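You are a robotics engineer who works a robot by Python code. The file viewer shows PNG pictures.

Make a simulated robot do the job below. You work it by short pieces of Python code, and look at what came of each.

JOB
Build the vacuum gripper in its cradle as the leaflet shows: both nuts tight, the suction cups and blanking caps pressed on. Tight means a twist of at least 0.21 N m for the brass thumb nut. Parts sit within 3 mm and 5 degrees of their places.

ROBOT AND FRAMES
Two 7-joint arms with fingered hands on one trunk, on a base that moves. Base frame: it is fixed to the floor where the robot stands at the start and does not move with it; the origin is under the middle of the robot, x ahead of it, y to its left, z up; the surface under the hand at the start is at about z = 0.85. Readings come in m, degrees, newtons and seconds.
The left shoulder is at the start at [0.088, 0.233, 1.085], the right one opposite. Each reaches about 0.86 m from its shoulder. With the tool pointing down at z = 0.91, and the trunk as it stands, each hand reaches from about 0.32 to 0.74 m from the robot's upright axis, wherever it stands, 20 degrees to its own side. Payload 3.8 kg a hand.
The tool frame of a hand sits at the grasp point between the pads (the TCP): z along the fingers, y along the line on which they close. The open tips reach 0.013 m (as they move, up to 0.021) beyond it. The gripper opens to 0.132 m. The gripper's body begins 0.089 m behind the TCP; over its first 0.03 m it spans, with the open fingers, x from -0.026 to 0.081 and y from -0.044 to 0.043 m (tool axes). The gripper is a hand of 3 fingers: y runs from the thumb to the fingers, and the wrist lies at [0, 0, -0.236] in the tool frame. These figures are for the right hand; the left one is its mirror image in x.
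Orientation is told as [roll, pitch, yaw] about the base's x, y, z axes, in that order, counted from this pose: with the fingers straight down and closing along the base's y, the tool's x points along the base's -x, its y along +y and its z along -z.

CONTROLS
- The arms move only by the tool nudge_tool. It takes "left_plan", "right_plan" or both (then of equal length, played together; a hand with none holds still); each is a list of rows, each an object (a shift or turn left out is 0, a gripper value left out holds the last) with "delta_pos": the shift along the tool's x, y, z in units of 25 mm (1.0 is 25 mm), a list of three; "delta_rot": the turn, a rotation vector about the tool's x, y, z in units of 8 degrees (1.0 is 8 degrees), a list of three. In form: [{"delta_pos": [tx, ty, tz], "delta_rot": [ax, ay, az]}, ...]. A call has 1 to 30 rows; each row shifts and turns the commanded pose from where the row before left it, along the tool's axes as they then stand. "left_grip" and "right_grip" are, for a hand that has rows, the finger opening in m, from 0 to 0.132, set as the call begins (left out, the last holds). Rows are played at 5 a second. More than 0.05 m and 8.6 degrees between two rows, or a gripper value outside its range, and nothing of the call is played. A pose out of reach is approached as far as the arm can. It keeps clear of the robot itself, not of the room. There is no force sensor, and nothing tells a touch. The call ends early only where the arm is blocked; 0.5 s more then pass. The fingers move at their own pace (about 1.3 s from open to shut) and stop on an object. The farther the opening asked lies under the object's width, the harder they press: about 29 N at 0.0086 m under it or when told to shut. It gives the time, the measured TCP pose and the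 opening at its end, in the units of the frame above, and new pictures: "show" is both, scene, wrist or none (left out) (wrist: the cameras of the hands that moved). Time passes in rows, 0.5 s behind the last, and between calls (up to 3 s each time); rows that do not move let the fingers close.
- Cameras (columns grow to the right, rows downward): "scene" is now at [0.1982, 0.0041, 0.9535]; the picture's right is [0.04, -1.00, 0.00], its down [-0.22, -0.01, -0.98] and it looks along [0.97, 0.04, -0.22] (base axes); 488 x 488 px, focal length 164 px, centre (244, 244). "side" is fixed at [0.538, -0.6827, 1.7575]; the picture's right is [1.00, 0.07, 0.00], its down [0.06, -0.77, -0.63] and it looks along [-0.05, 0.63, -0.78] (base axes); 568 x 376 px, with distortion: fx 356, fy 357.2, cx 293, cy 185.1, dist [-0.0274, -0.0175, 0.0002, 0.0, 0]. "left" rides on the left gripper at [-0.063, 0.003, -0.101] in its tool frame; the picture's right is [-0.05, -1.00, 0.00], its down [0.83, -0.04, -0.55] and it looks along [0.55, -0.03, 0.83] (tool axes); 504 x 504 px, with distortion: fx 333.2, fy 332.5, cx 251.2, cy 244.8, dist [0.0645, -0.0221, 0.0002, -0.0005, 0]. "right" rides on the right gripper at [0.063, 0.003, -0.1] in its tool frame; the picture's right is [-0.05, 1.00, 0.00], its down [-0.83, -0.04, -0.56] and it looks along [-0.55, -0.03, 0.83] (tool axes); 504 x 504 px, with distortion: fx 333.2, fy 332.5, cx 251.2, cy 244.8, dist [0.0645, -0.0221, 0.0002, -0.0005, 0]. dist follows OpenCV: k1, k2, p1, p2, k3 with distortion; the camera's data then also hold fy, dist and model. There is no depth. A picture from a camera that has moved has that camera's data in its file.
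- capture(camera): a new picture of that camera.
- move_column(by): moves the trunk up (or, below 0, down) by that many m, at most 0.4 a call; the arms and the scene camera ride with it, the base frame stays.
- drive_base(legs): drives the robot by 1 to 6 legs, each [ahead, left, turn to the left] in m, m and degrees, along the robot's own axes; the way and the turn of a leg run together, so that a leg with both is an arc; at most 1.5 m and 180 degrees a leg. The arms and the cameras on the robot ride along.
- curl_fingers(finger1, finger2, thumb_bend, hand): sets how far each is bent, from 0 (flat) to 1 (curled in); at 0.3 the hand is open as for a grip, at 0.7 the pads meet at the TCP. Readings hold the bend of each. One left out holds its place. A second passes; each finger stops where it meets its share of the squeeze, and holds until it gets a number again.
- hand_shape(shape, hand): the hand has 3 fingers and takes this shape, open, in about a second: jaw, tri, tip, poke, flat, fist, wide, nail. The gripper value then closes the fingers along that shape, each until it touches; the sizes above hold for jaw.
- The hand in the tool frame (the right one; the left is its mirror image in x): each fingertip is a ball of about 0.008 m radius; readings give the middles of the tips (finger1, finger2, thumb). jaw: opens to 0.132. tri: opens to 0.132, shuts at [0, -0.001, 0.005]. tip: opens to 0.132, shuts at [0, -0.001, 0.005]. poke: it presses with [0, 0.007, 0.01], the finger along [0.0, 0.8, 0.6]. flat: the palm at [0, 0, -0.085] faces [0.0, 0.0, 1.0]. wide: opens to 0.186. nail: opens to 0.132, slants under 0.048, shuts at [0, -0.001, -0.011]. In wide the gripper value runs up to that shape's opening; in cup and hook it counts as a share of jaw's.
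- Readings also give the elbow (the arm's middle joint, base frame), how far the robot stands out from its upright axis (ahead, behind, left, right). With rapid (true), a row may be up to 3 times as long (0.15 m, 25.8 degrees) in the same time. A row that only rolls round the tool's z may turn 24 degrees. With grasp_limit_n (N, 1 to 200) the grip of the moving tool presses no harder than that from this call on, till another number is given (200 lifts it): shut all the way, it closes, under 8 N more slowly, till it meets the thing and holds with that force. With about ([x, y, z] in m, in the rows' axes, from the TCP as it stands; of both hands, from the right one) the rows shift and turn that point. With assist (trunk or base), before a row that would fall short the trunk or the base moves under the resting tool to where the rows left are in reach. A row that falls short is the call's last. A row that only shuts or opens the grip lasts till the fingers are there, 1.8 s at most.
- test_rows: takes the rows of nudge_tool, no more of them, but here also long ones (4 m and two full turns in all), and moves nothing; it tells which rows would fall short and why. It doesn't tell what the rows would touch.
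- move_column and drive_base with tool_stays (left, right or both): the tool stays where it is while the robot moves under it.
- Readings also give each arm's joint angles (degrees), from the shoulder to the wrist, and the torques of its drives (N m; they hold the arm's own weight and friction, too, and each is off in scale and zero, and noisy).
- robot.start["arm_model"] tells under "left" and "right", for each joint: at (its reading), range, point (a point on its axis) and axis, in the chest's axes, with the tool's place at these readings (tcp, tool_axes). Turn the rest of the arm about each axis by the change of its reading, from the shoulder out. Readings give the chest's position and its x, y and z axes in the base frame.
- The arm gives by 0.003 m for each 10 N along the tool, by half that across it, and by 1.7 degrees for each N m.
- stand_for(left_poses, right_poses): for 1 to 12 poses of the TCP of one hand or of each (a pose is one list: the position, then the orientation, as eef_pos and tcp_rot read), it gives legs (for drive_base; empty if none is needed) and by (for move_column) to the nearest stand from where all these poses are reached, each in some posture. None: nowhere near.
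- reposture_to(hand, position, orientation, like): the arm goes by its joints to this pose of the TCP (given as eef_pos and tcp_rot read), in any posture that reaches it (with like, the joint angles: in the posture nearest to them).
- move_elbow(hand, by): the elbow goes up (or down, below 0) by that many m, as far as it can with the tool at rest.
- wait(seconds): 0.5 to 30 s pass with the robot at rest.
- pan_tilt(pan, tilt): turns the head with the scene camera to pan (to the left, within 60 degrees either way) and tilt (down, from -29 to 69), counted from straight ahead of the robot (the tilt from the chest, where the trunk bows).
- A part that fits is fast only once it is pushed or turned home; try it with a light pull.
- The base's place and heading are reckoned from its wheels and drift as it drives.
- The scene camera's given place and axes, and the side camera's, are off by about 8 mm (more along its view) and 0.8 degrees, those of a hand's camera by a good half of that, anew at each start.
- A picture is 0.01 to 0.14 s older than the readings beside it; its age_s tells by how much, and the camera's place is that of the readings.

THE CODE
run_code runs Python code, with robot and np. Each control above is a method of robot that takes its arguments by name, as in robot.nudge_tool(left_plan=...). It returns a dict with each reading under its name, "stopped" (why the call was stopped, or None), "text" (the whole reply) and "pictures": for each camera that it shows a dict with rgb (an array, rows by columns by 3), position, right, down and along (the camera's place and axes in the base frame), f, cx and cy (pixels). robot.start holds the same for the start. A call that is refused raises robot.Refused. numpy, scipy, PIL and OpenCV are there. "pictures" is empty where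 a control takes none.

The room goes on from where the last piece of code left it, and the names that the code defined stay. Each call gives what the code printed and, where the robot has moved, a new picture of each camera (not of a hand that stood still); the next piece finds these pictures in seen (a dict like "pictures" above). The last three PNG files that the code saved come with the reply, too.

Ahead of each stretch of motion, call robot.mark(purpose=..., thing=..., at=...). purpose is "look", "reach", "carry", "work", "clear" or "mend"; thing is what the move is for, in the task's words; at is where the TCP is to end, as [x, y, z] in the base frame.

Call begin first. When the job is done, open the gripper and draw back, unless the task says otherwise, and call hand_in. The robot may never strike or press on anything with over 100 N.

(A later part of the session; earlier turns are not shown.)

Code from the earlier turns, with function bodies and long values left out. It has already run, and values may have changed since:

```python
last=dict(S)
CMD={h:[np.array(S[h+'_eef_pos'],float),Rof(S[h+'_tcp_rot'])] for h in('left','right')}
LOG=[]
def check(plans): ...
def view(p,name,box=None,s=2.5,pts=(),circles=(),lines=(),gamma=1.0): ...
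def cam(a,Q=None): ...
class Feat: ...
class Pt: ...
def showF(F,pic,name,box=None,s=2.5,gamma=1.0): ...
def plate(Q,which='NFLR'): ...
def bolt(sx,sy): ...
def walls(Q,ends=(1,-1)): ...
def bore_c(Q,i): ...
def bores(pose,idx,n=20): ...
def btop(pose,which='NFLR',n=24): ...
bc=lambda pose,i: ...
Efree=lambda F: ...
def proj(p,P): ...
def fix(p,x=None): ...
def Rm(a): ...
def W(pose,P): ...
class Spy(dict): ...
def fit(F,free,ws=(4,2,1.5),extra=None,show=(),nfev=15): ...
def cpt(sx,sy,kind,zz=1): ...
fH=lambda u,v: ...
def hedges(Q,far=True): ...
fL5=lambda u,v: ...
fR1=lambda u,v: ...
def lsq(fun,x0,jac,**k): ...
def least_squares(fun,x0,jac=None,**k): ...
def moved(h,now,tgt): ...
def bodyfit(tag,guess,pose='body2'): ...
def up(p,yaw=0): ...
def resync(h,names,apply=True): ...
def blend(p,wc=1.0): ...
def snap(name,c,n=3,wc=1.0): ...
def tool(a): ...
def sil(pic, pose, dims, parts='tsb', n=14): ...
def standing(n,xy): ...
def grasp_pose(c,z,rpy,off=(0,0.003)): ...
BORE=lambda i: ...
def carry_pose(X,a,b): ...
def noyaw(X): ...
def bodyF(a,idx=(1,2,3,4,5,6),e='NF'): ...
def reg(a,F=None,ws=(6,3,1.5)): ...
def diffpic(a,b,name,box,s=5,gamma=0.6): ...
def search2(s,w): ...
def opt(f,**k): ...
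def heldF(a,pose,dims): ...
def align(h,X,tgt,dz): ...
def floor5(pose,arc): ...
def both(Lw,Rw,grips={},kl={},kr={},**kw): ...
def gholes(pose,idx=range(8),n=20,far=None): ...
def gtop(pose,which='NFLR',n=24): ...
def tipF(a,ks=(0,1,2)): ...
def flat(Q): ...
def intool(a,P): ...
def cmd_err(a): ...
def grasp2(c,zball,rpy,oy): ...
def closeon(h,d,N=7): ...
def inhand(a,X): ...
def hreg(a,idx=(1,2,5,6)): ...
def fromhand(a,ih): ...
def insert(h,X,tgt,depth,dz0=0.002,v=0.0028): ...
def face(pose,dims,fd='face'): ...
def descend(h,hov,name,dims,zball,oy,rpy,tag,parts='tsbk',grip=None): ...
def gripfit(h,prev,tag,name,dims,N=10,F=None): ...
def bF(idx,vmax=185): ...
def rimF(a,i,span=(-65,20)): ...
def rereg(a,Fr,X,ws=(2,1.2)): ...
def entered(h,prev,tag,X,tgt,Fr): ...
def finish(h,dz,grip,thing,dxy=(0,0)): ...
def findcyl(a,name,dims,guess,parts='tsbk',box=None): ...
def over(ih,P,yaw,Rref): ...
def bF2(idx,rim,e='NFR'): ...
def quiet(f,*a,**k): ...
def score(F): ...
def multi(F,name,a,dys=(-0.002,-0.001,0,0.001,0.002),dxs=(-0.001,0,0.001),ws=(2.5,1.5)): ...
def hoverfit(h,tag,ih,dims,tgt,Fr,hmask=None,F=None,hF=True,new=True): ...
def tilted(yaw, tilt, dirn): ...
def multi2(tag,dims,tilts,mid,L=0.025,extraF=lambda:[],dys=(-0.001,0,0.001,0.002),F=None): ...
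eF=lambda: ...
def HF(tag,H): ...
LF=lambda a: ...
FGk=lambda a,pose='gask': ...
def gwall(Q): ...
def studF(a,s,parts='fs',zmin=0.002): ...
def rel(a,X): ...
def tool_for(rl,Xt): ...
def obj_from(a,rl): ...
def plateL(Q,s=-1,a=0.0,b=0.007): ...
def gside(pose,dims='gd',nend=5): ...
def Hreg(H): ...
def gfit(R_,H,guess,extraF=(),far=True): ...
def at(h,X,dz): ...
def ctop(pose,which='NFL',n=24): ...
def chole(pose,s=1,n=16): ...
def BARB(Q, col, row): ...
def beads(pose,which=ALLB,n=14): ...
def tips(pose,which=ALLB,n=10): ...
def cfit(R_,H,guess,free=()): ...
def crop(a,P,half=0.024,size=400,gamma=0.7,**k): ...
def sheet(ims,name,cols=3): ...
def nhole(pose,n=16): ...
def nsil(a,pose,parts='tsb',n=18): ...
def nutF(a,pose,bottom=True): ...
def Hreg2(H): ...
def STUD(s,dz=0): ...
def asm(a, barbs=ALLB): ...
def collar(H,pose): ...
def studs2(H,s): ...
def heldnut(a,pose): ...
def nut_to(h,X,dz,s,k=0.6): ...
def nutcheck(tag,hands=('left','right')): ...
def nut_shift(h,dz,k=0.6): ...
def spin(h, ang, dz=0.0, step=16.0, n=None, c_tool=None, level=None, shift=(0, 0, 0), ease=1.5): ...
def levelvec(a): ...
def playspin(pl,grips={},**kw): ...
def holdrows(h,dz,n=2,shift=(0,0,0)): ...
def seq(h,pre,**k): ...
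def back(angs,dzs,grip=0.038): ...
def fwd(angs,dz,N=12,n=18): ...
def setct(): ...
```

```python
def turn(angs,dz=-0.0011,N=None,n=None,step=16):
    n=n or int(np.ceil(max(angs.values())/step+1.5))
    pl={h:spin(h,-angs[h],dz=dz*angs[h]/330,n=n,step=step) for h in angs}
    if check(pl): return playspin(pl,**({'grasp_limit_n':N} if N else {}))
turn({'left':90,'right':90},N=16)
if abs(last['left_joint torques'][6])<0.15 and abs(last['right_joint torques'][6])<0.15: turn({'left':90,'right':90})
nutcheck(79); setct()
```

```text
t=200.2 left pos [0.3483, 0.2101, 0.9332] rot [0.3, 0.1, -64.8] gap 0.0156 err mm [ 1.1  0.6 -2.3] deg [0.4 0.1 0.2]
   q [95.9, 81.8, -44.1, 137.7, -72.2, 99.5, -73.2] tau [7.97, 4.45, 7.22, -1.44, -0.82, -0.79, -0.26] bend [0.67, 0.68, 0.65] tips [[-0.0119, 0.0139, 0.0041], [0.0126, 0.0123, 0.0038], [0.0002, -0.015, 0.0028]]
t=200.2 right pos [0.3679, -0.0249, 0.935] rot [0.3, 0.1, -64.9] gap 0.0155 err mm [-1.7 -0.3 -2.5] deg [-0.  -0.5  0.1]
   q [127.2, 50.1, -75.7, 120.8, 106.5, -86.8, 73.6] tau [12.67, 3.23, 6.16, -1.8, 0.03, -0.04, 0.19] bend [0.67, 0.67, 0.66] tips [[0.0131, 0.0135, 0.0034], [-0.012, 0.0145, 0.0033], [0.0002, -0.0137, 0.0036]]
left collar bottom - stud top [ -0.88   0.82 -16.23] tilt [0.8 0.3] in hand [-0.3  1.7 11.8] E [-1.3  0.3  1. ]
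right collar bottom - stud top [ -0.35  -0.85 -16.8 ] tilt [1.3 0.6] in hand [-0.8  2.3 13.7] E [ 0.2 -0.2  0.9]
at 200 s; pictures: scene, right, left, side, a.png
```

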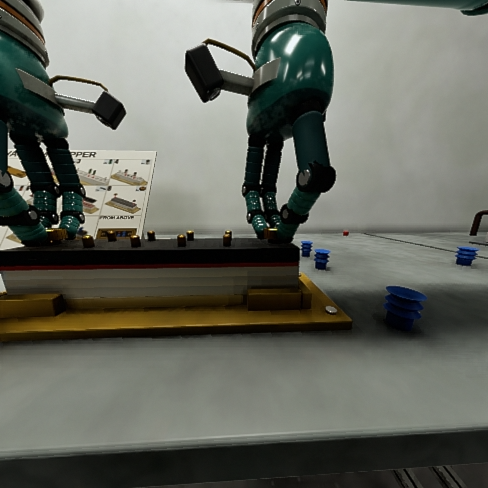

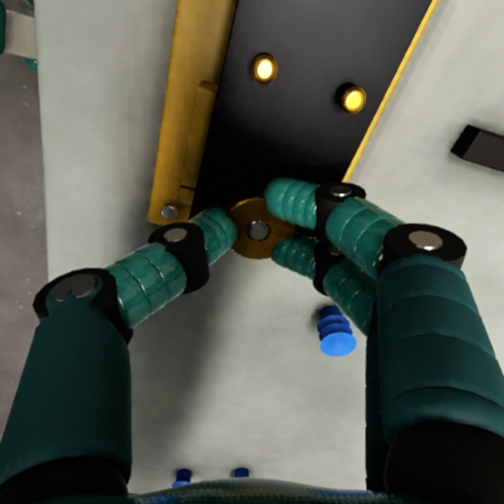

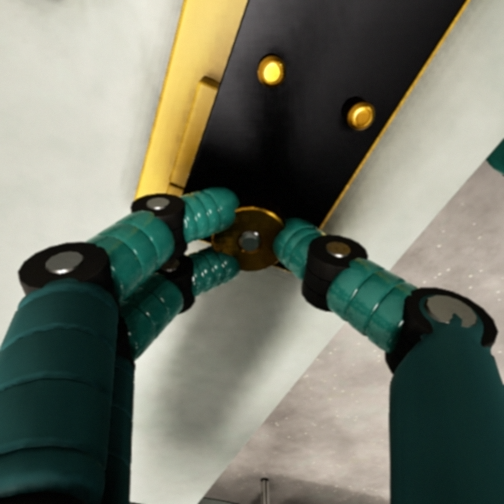

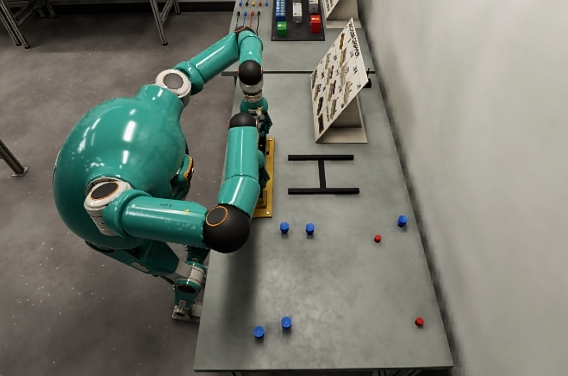

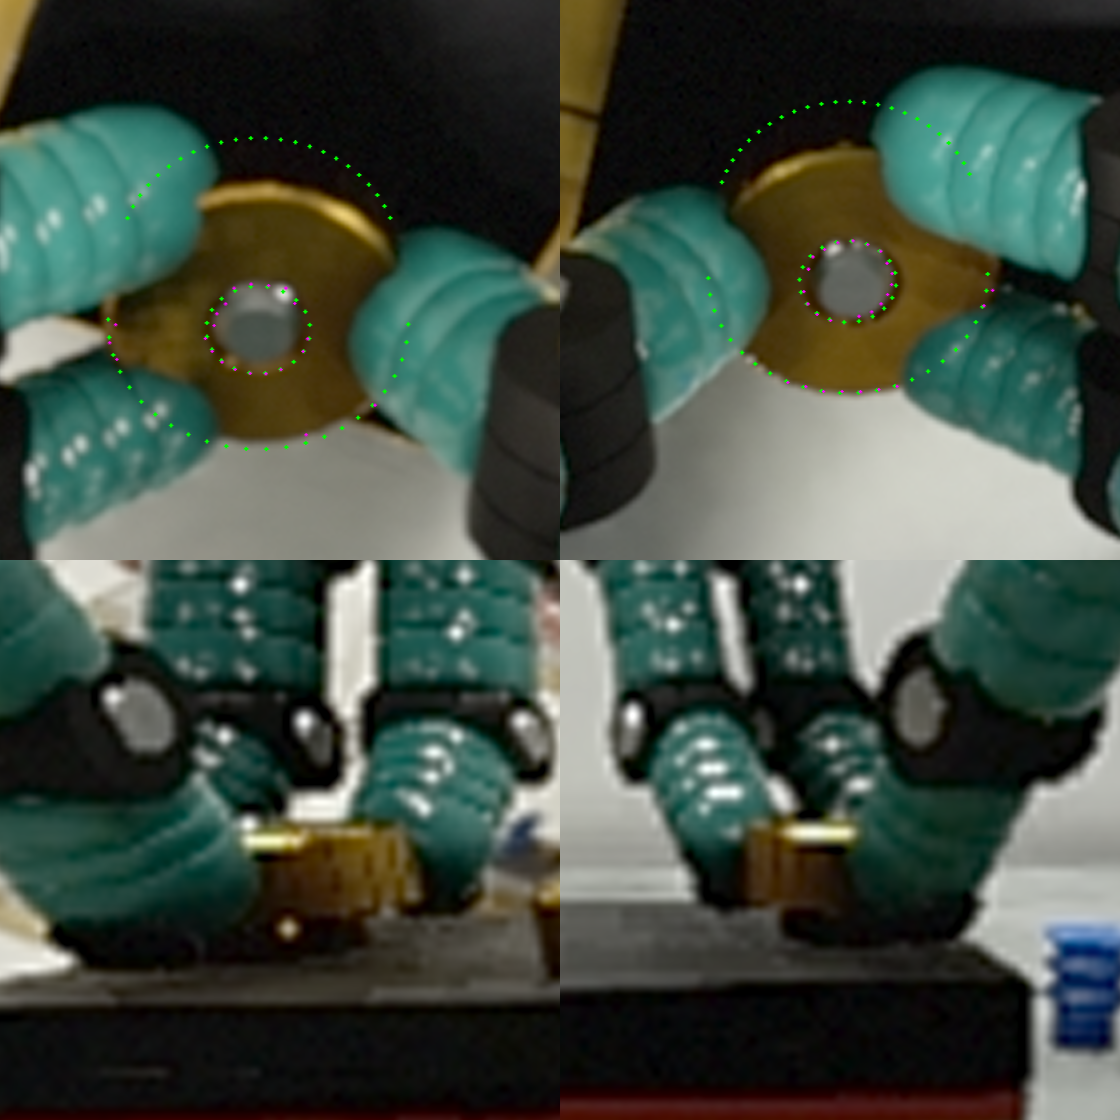

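```python
turn({'left':30,'right':30},dz=0,step=10)
t7=[(l['t'],l['left_joint torques'][6],l['right_joint torques'][6]) for l in LOG[-30:]]; print(t7)
a=np.array(t7)[:-2]; print(a.mean(0),a.std(0))
nutcheck(80); setct()
```

```text
t=201.7 left pos [0.3488, 0.2144, 0.933] rot [0.3, 0.3, -94.7] gap 0.0155 err mm [ 2.1  3.9 -2.5] deg [ 0.5 -0.   0.3]
   q [93.7, 81.3, -41.3, 137.8, -72.4, 101.0, -103.1] tau [8.22, 3.96, 8.55, -1.21, -0.56, -2.08, -0.35] bend [0.65, 0.7, 0.65] tips [[-0.0118, 0.016, 0.0056], [0.0117, 0.0089, 0.0042], [0.0002, -0.015, 0.0028]]
t=201.7 right pos [0.3687, -0.0197, 0.9332] rot [0.4, 0.6, -94.8] gap 0.0154 err mm [-0.3  3.9 -4.3] deg [ 0.3 -0.7  0.2]
   q [130.0, 50.2, -78.7, 120.9, 107.5, -84.1, 103.3] tau [12.49, 5.49, 4.68, -0.96, 0.36, -1.46, 0.28] bend [0.69, 0.65, 0.66] tips [[0.0125, 0.0109, 0.0038], [-0.0117, 0.0167, 0.0045], [0.0002, -0.0137, 0.0036]]
[(123.5, -0.02, -0.03), (123.9, -0.04, -0.04), (125.4, -0.03, 0.0), (127.9, -0.04, 0.05), (128.8, 0.0, -0.01), (130.5, -0.03, 0.0), (132.3, -0.04, 0.01), (135.3, -0.02, -0.02), (136.7, -0.03, 0.02), (138.6, -0.05, 0.03), (140.1, -0.03, -0.07), (143.4, 0.01, 0.05), (144.7, 0.0, -0.07), (146.0, -0.02, 0.02), (149.9, -0.08, -0.04), (151.3, -0.02, 0.0), (152.4, -0.01, -0.03), (153.1, 0.02, -0.04), (156.0, -0.06, 0.04), (159.1, -0.08, 0.02), (163.3, -0.05, 0.01), (168.7, 0.01, 0.03), (173.7, -0.06, -0.04), (179.0, -0.07, 0.04), (184.1, -0.06, -0.02), (189.4, 0.06, -0.05), (194.4, -0.07, 0.05), (198.1, -0.06, -0.04), (200.2, -0.26, 0.19), (201.7, -0.35, 0.28)]
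[151.7714  -0.0311  -0.0046] [21.7994  0.0323  0.036 ]
left collar bottom - stud top [ -0.67   4.68 -15.6 ] tilt [ 0.3 -0.6] in hand [ 1.5  1.6 10.8] E [-1.   0.5  1.7]
right collar bottom - stud top [ -0.92   1.16 -15.  ] tilt [ 1.2 -0.4] in hand [-2.   2.7 10.7] E [-0.3 -1.2  1. ]
at 202 s; pictures: scene, right, left, side, a.png
```

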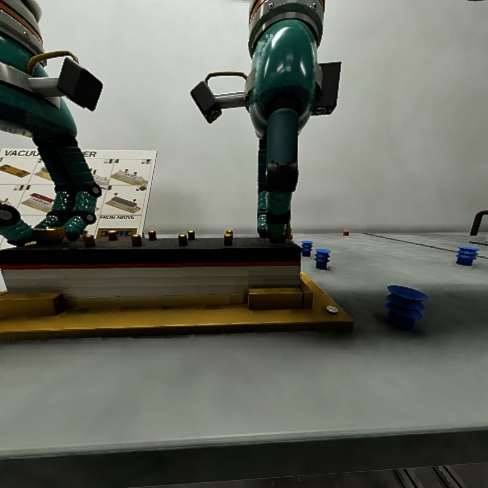

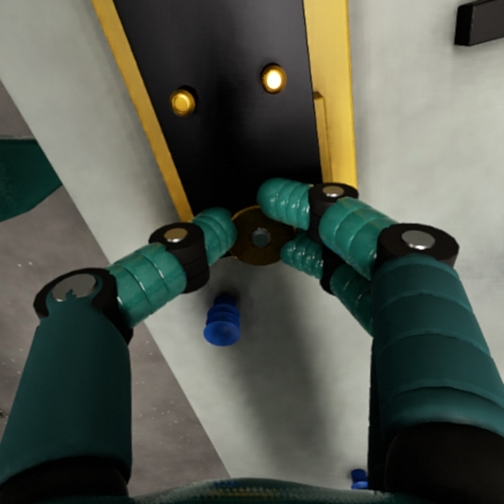

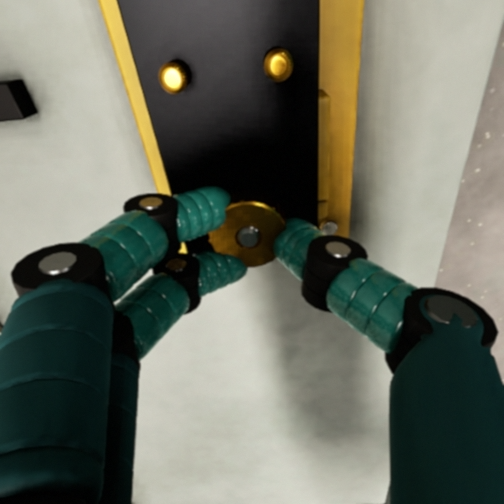

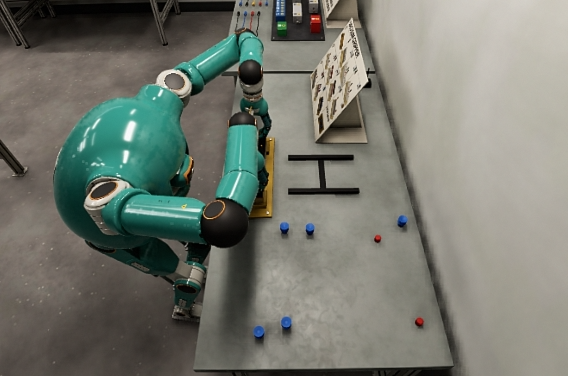

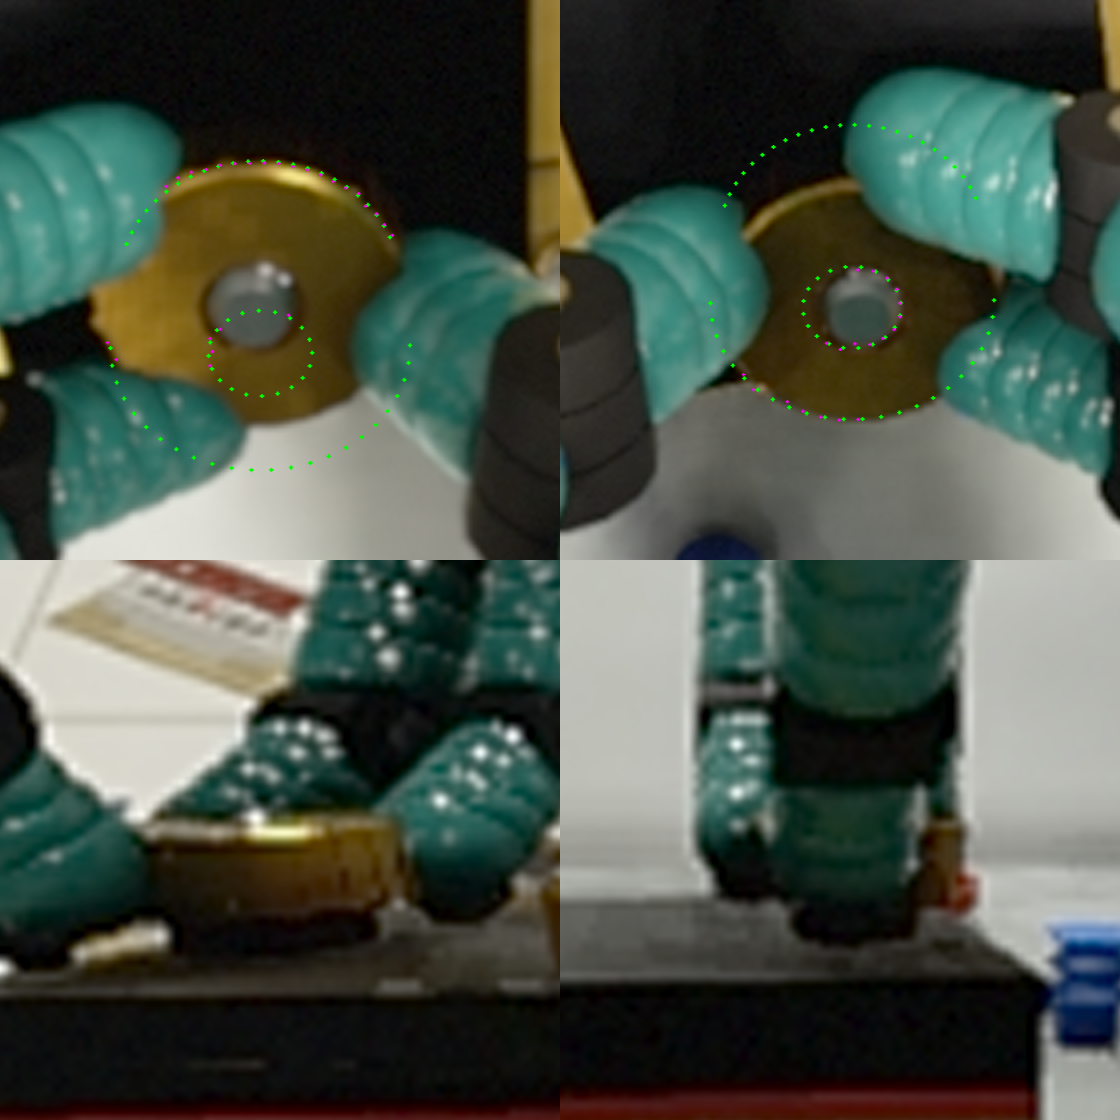

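```python
turn({'left':14,'right':16},dz=0,step=7,N=19)
snap('R81','right'); snap('L81','left'); snap('H81','scene')
sheet([view(cam(a),None,box=(185,160,325,300),s=4,gamma=0.6) for a in('L81','R81')]+[view(cam('H81'),None,box=(15,195,85,265),s=8,gamma=0.6),view(cam('H81'),None,box=(240,195,310,265),s=8,gamma=0.6)],'a.png',2)
```

```text
t=203.0 left pos [0.351, 0.2163, 0.935] rot [0.0, 0.2, -109.3] gap 0.0153 err mm [ 4.3  5.3 -0.5] deg [ 0.4  0.2 -0.3]
   q [92.6, 80.5, -39.6, 137.2, -72.3, 102.5, -117.7] tau [7.05, 2.94, 5.08, -0.36, 0.17, -2.94, 0.1] bend [0.65, 0.72, 0.66] tips [[-0.0119, 0.0165, 0.0052], [0.0119, 0.0068, 0.0023], [-0.0003, -0.014, 0.0029]]
t=203.0 right pos [0.3674, -0.0166, 0.936] rot [0.1, 0.8, -111.8] gap 0.0133 err mm [-1.5  6.3 -1.5] deg [ 0.4 -0.6 -0.8]
   q [131.2, 50.2, -79.7, 120.3, 108.4, -83.1, 119.6] tau [10.46, 6.07, 2.61, 0.27, 0.68, -2.97, 0.09] bend [0.73, 0.63, 0.67] tips [[0.0115, 0.0045, 0.0012], [-0.0121, 0.0206, 0.0068], [0.0002, -0.0089, 0.0017]]
at 203 s; pictures: scene, right, left, side, a.png
```

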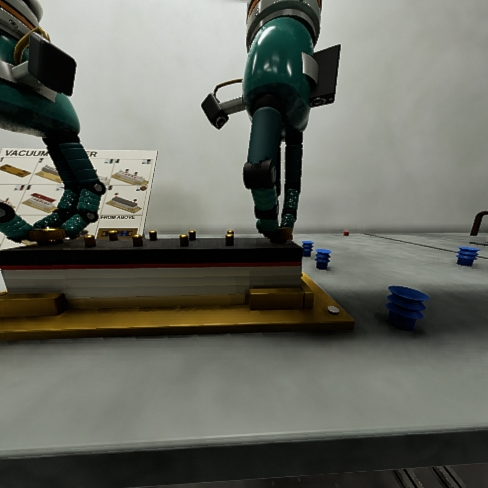

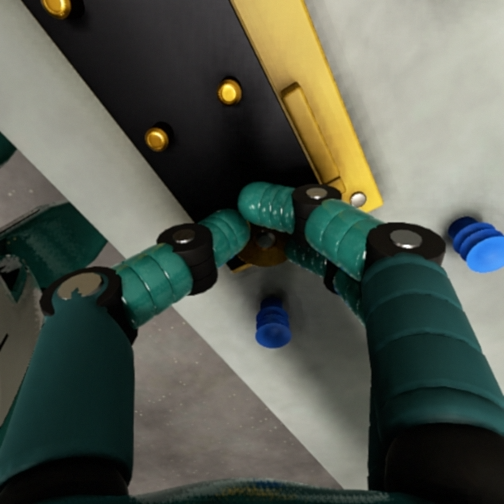

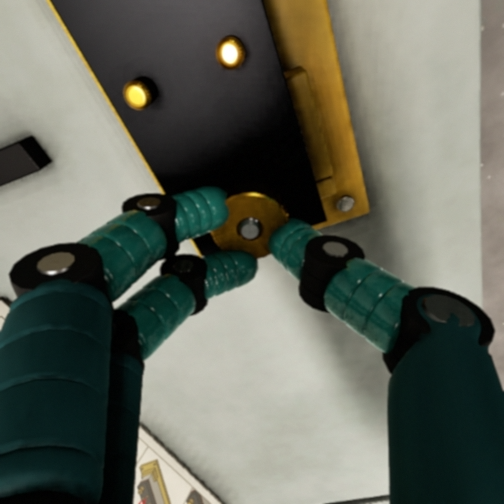

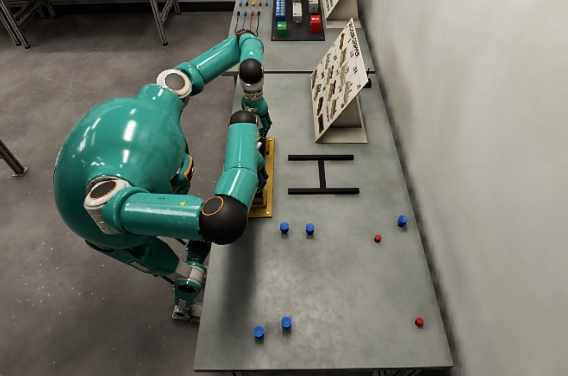

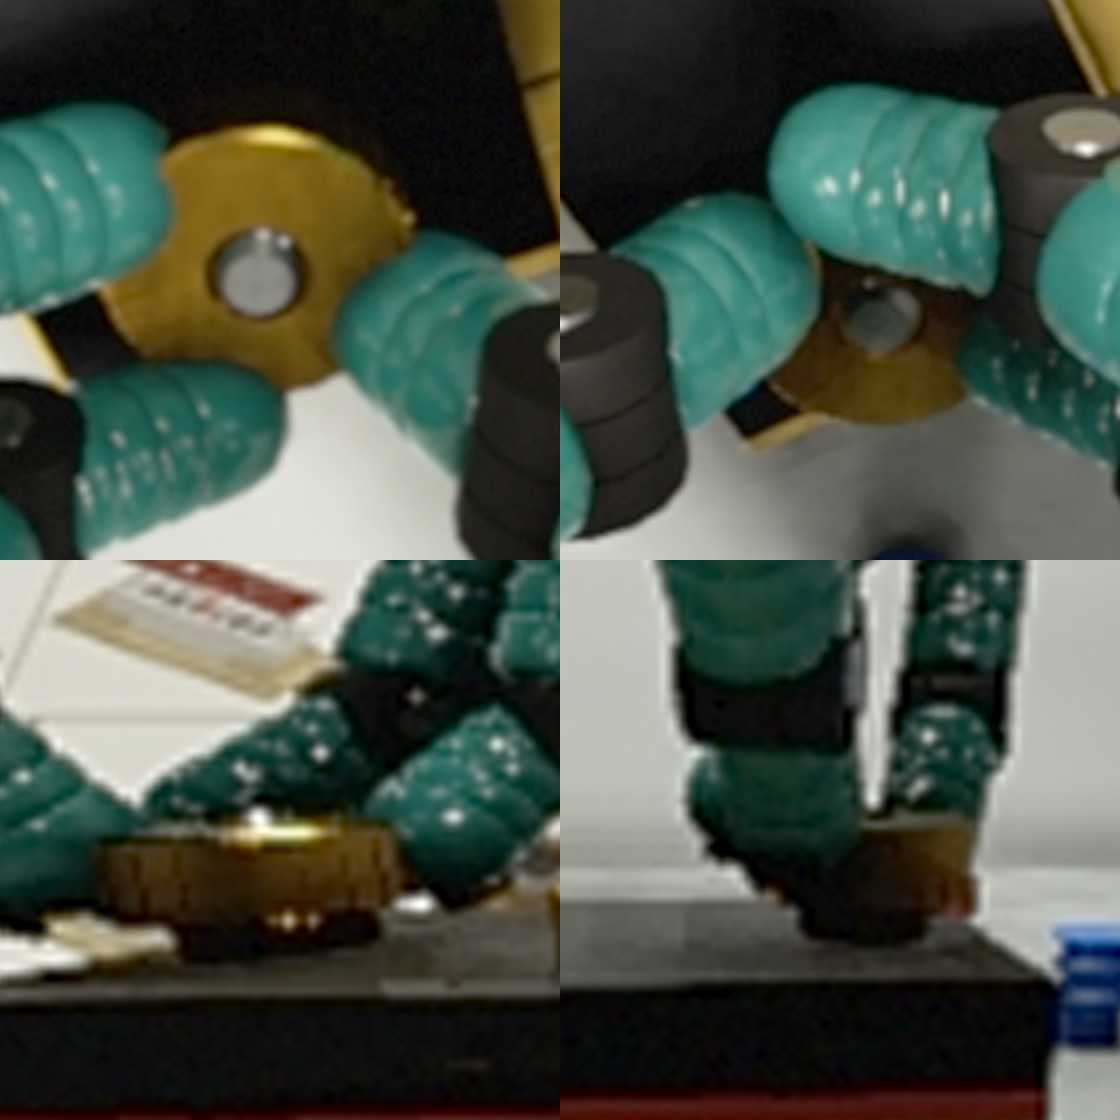

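```python
pl={h:seq(h,holdrows(h,-0.0012,2),ang=35,n=4,step=14) for h in('left','right')}
robot.mark(purpose='work',thing='brass thumb nuts',at=[0.369,-0.024,0.933])
playspin(pl,{'left':0.038,'right':0.038})
setct(); nutcheck(82); setct()
```

```text
t=205.5 left pos [0.3512, 0.2105, 0.933] rot [0.2, 0.0, -73.8] gap 0.0377 err mm [ 4.2  0.7 -1.3] deg [0.3 0.1 0.2]
   q [94.8, 81.4, -43.8, 137.6, -72.9, 99.6, -82.5] tau [7.01, 4.96, 7.0, -1.03, -0.03, -0.16, -0.05] bend [0.59, 0.58, 0.59] tips [[-0.0122, 0.0266, 0.0052], [0.0128, 0.0262, 0.0045], [-0.0006, -0.0279, 0.0037]]
t=205.5 right pos [0.3673, -0.0248, 0.9325] rot [0.4, 0.3, -75.8] gap 0.0373 err mm [-2.  -0.5 -3.8] deg [ 0.1 -0.5  0.2]
   q [127.2, 50.2, -76.4, 121.2, 106.2, -86.0, 84.6] tau [13.01, 3.52, 6.19, -1.27, -0.18, 0.14, 0.03] bend [0.58, 0.58, 0.59] tips [[0.0122, 0.0278, 0.0065], [-0.0116, 0.027, 0.0057], [-0.0007, -0.0274, 0.0032]]
left collar bottom - stud top [ -1.18   3.67 -20.38] tilt [-0.6 -0. ] in hand [ 3.6  0.3 15.4] E [-1.8  0.1  0.9]
right collar bottom - stud top [  0.18   0.18 -16.15] tilt [1.7 0.1] in hand [ 0.6  3.  11.4] E [ 0.9 -0.3  1.4]
at 205 s; pictures: scene, right, left, side, a.png
```

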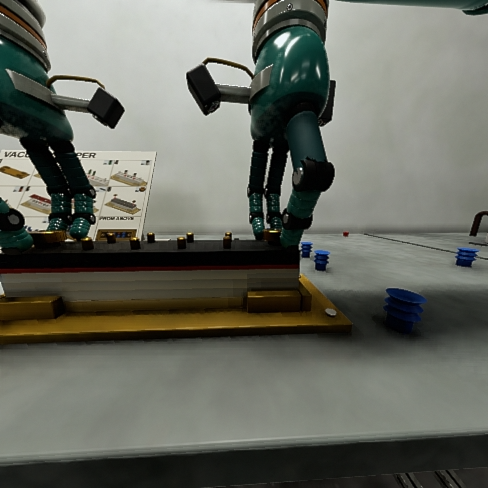

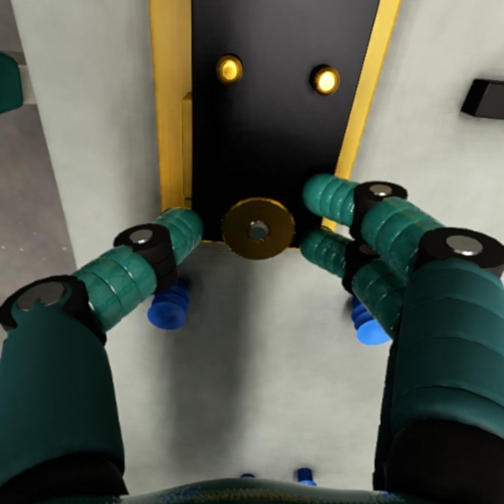

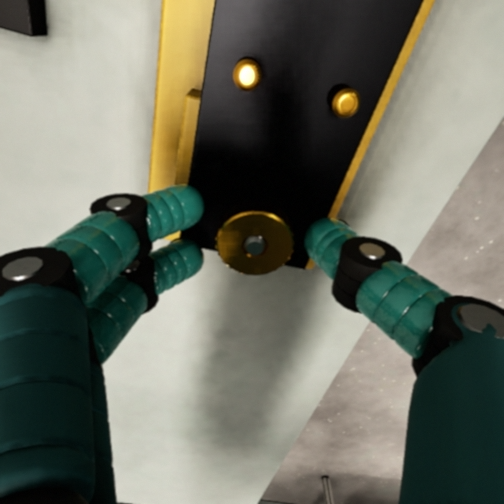

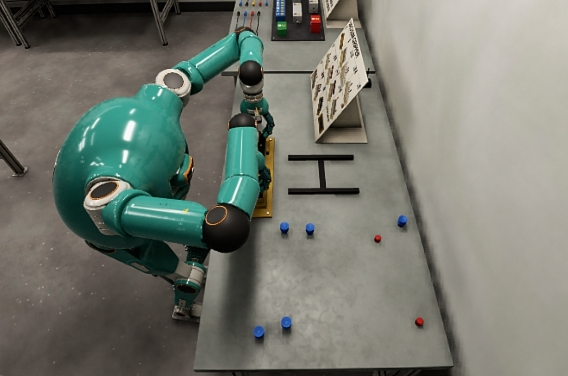

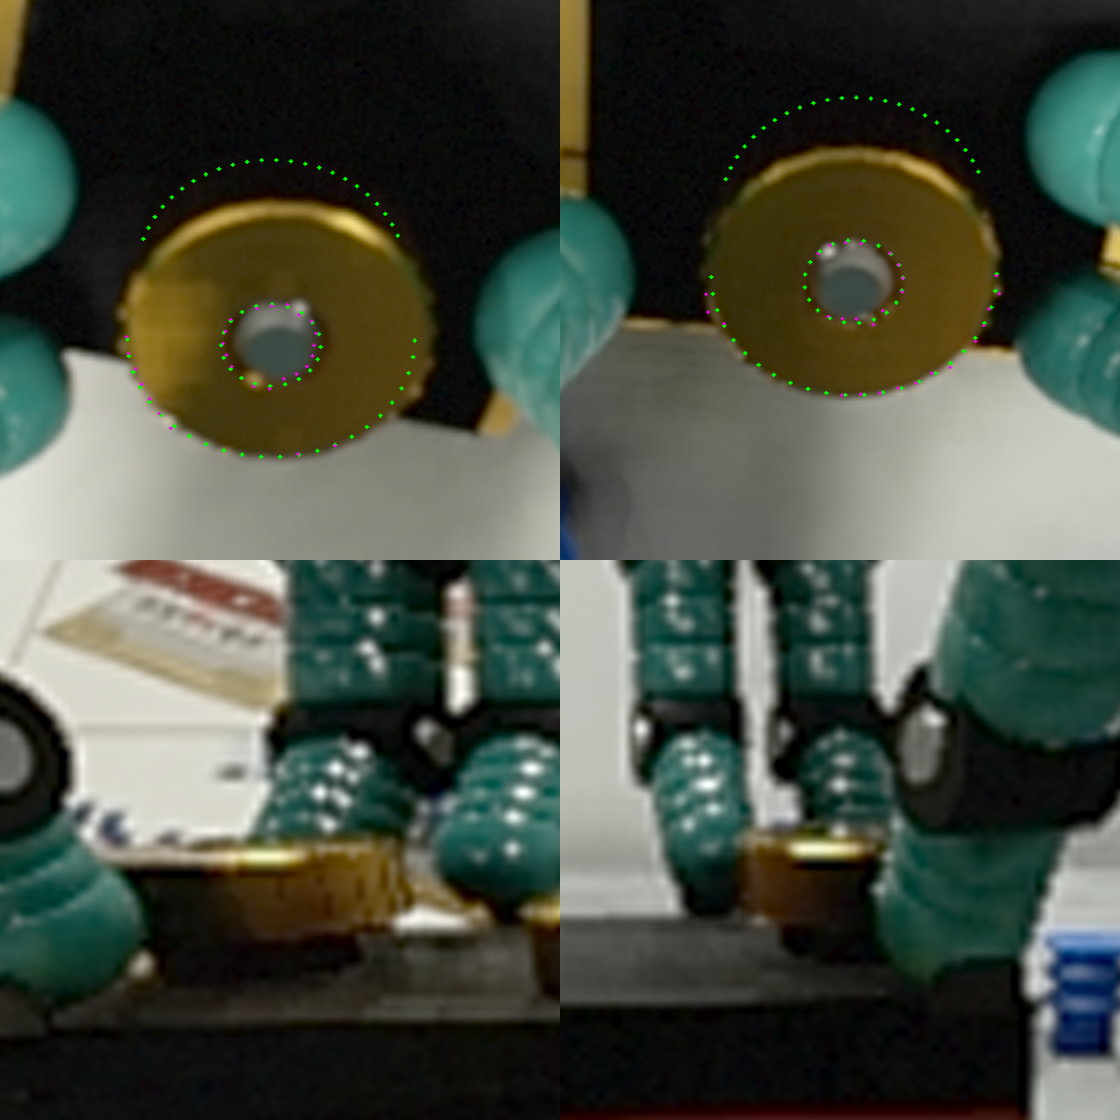

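```python
def twistrows(h,ang,sx,n=3):
    p,R=CMD[h]; ps=spin(h,-ang,n=n,step=ang/max(n-1,1),ease=1.0); return [(q+Q@np.array([-sx*(i+1)/n,0,0]),Q) for i,(q,Q) in enumerate(ps)]
off={'left':np.array([0,-0.0015,0]),'right':np.array([0,0.0007,0])}
pl={}
for h in off:
    pre=holdrows(h,0,3,shift=CMD[h][1]@off[h]); sv=CMD[h]; CMD[h]=list(pre[-1]); pl[h]=pre+twistrows(h,14,0.003); CMD[h]=sv
playspin(pl,{'left':0.0,'right':0.0},grasp_limit_n=17)
def nutpics(tag):
    for c in('right','left'): snap(c[0].upper()+str(tag),c)
    H='H%d'%tag; snap(H,'scene')
    sheet([view(cam(a+str(tag)),None,box=(185,160,325,300),s=4,gamma=0.6) for a in'LR']+[view(cam(H),None,box=(15,195,85,265),s=8,gamma=0.6),view(cam(H),None,box=(240,195,310,265),s=8,gamma=0.6)],'a.png',2)
nutpics(83)
```

```text
t=208.2 left pos [0.3497, 0.2108, 0.932] rot [0.4, 0.3, -87.4] gap 0.018 err mm [ 4.3  4.  -2.3] deg [ 0.5 -0.1  0.6]
   q [93.9, 80.2, -42.5, 137.9, -73.3, 100.8, -95.0] tau [8.26, 3.41, 7.2, -0.64, 0.13, -2.54, -0.28] bend [0.66, 0.66, 0.64] tips [[-0.0116, 0.0148, 0.0047], [0.0125, 0.0151, 0.0042], [-0.0004, -0.0169, 0.003]]
t=208.2 right pos [0.3672, -0.0248, 0.933] rot [0.4, 0.2, -89.5] gap 0.0163 err mm [-2.6  1.8 -3.3] deg [-0.1 -0.6  0.5]
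   q [127.9, 50.4, -77.3, 121.2, 106.5, -85.2, 98.1] tau [12.56, 5.19, 5.39, -1.34, 0.12, -0.96, 0.24] bend [0.67, 0.66, 0.65] tips [[0.0119, 0.0138, 0.0041], [-0.0121, 0.0152, 0.0047], [0.0006, -0.0148, 0.0025]]
at 208 s; pictures: scene, right, left, side, a.png
```

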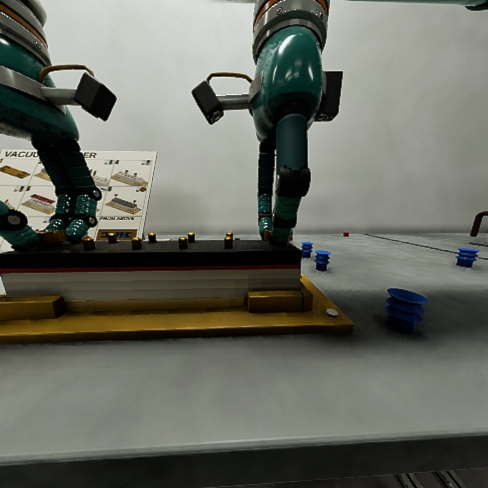

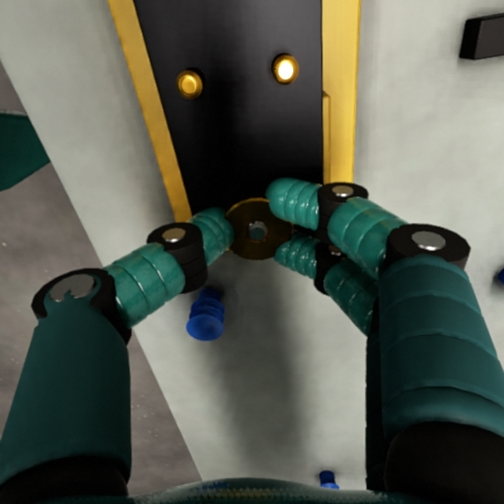

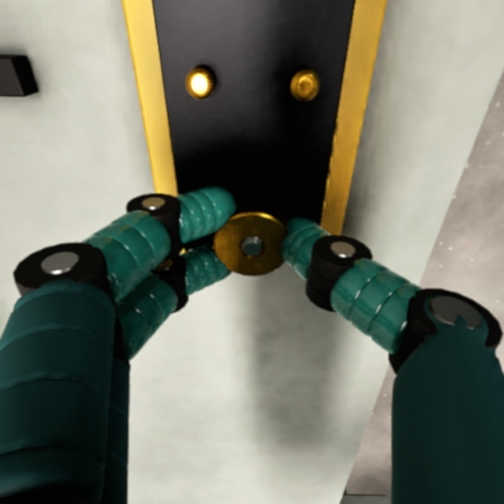

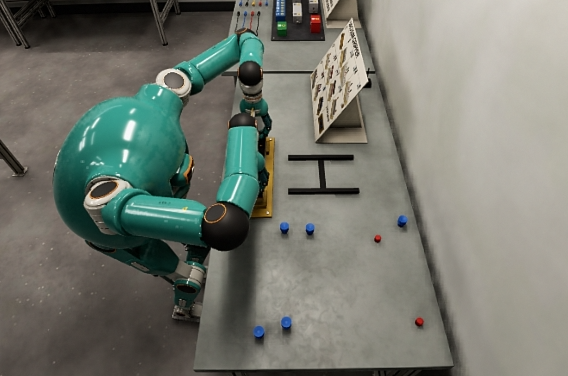

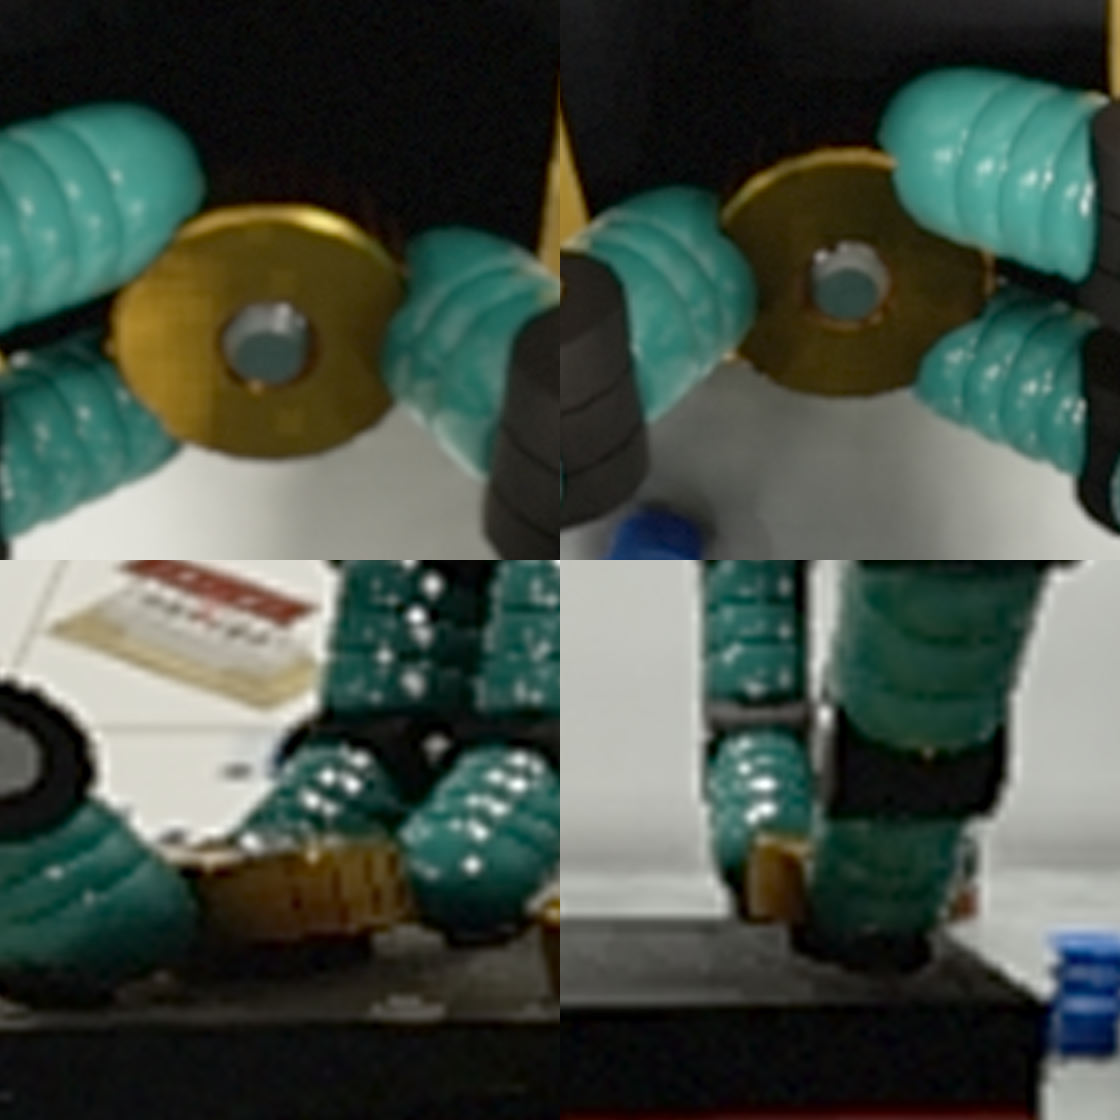

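```python
playspin({'left':twistrows('left',14,0.002),'right':twistrows('right',14,0.003)})
nutpics(84)
```

```text
t=209.2 left pos [0.3486, 0.2102, 0.9307] rot [0.4, 0.4, -101.2] gap 0.0165 err mm [ 3.7  4.8 -3.6] deg [ 0.5 -0.2  0.8]
   q [93.1, 79.5, -40.8, 138.0, -73.2, 101.9, -108.1] tau [8.91, 3.02, 7.83, -0.88, 0.26, -2.53, -0.32] bend [0.68, 0.67, 0.65] tips [[-0.0116, 0.0135, 0.0044], [0.0127, 0.0129, 0.0038], [0.0007, -0.0147, 0.0031]]
t=209.2 right pos [0.3674, -0.0257, 0.9331] rot [0.3, 0.4, -103.6] gap 0.0147 err mm [-1.5  3.3 -3.2] deg [ 0.1 -0.6  0.4]
   q [129.9, 51.2, -79.2, 121.5, 107.5, -83.7, 111.6] tau [11.85, 5.74, 4.85, -1.44, 0.29, -1.49, 0.29] bend [0.66, 0.68, 0.66] tips [[0.0116, 0.0156, 0.0051], [-0.0121, 0.0107, 0.0042], [0.0006, -0.0148, 0.0025]]
at 209 s; pictures: scene, right, left, side, a.png
```

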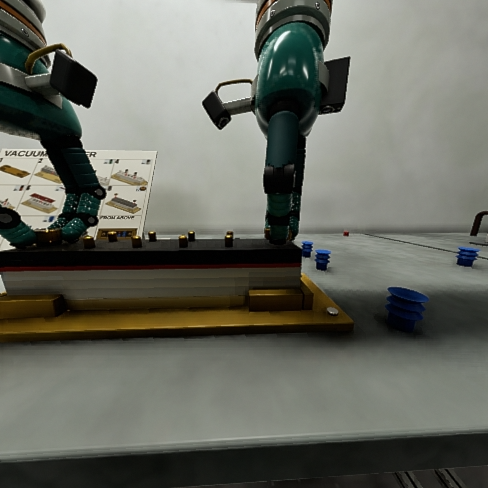

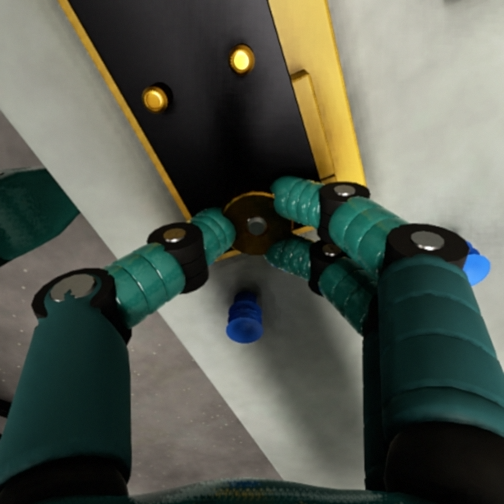

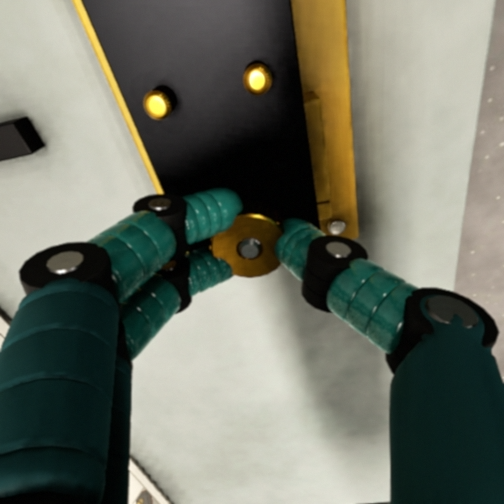

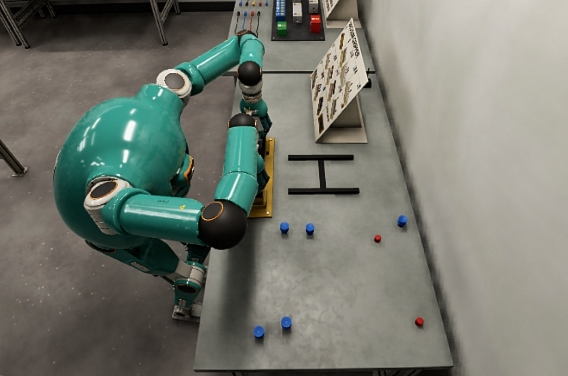

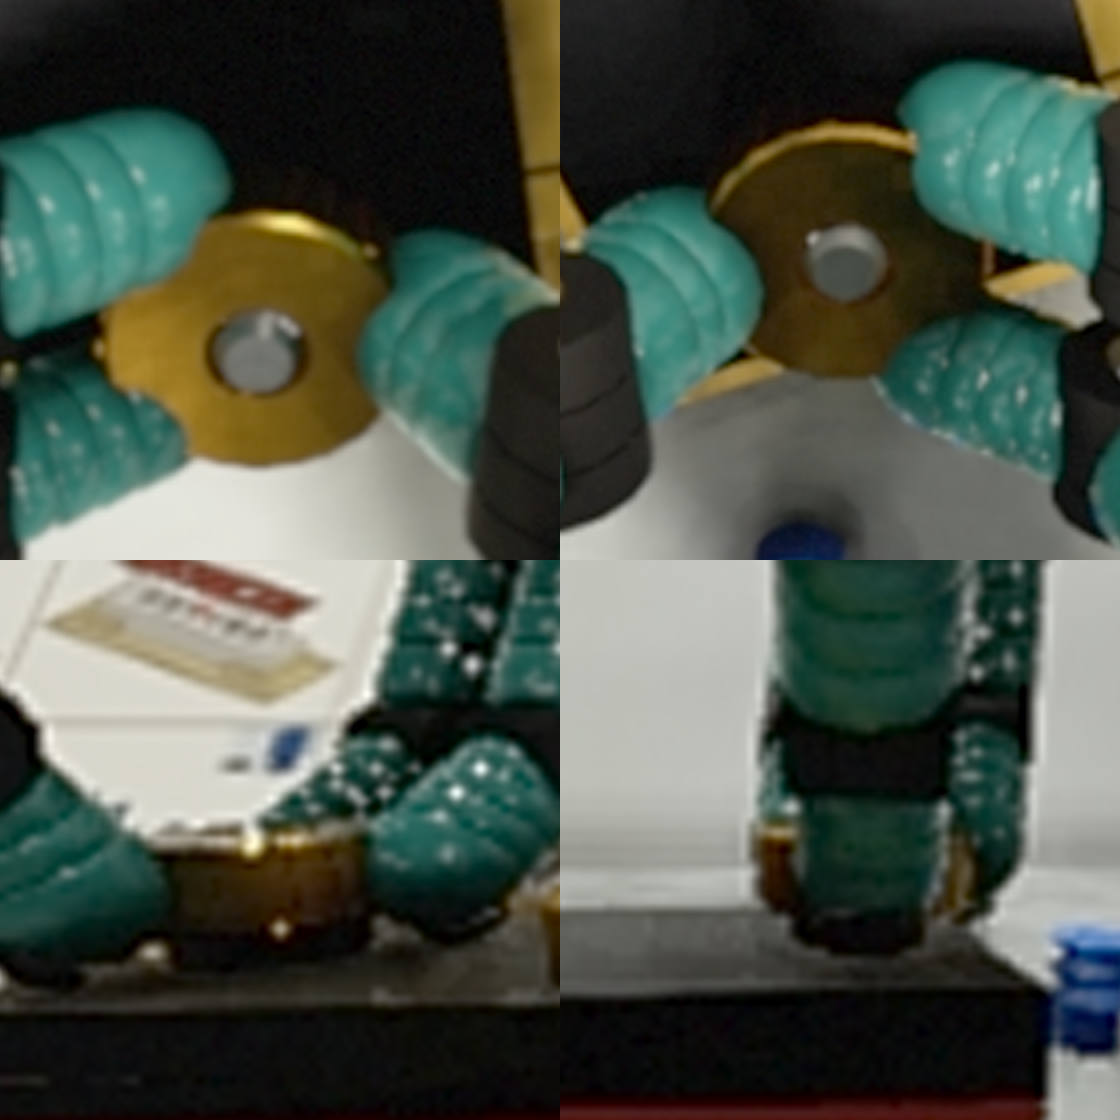

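```python
playspin({'left':twistrows('left',13,0.001),'right':twistrows('right',13,0.0)})
nutpics(85)
```

```text
t=210.0 left pos [0.348, 0.2091, 0.9328] rot [0.0, 0.3, -114.3] gap 0.0163 err mm [ 3.5  4.2 -1.5] deg [0.5 0.2 0.7]
   q [93.1, 79.2, -40.5, 137.8, -72.8, 102.1, -121.1] tau [8.39, 3.98, 7.79, -0.84, 0.12, -1.79, -0.38] bend [0.69, 0.66, 0.65] tips [[-0.0114, 0.0108, 0.0041], [0.012, 0.0151, 0.0037], [0.0007, -0.0147, 0.0031]]
t=210.0 right pos [0.3679, -0.0254, 0.9327] rot [0.3, 0.6, -116.2] gap 0.0147 err mm [-1.   3.  -3.6] deg [ 0.1 -0.8  0.8]
   q [130.8, 51.2, -80.1, 121.5, 107.8, -83.0, 124.1] tau [10.56, 5.37, 3.97, -1.27, 0.4, -1.52, 0.31] bend [0.66, 0.68, 0.66] tips [[0.0116, 0.0156, 0.0051], [-0.0121, 0.0107, 0.0042], [0.0003, -0.0151, 0.0028]]
at 210 s; pictures: scene, right, left, side, a.png
```

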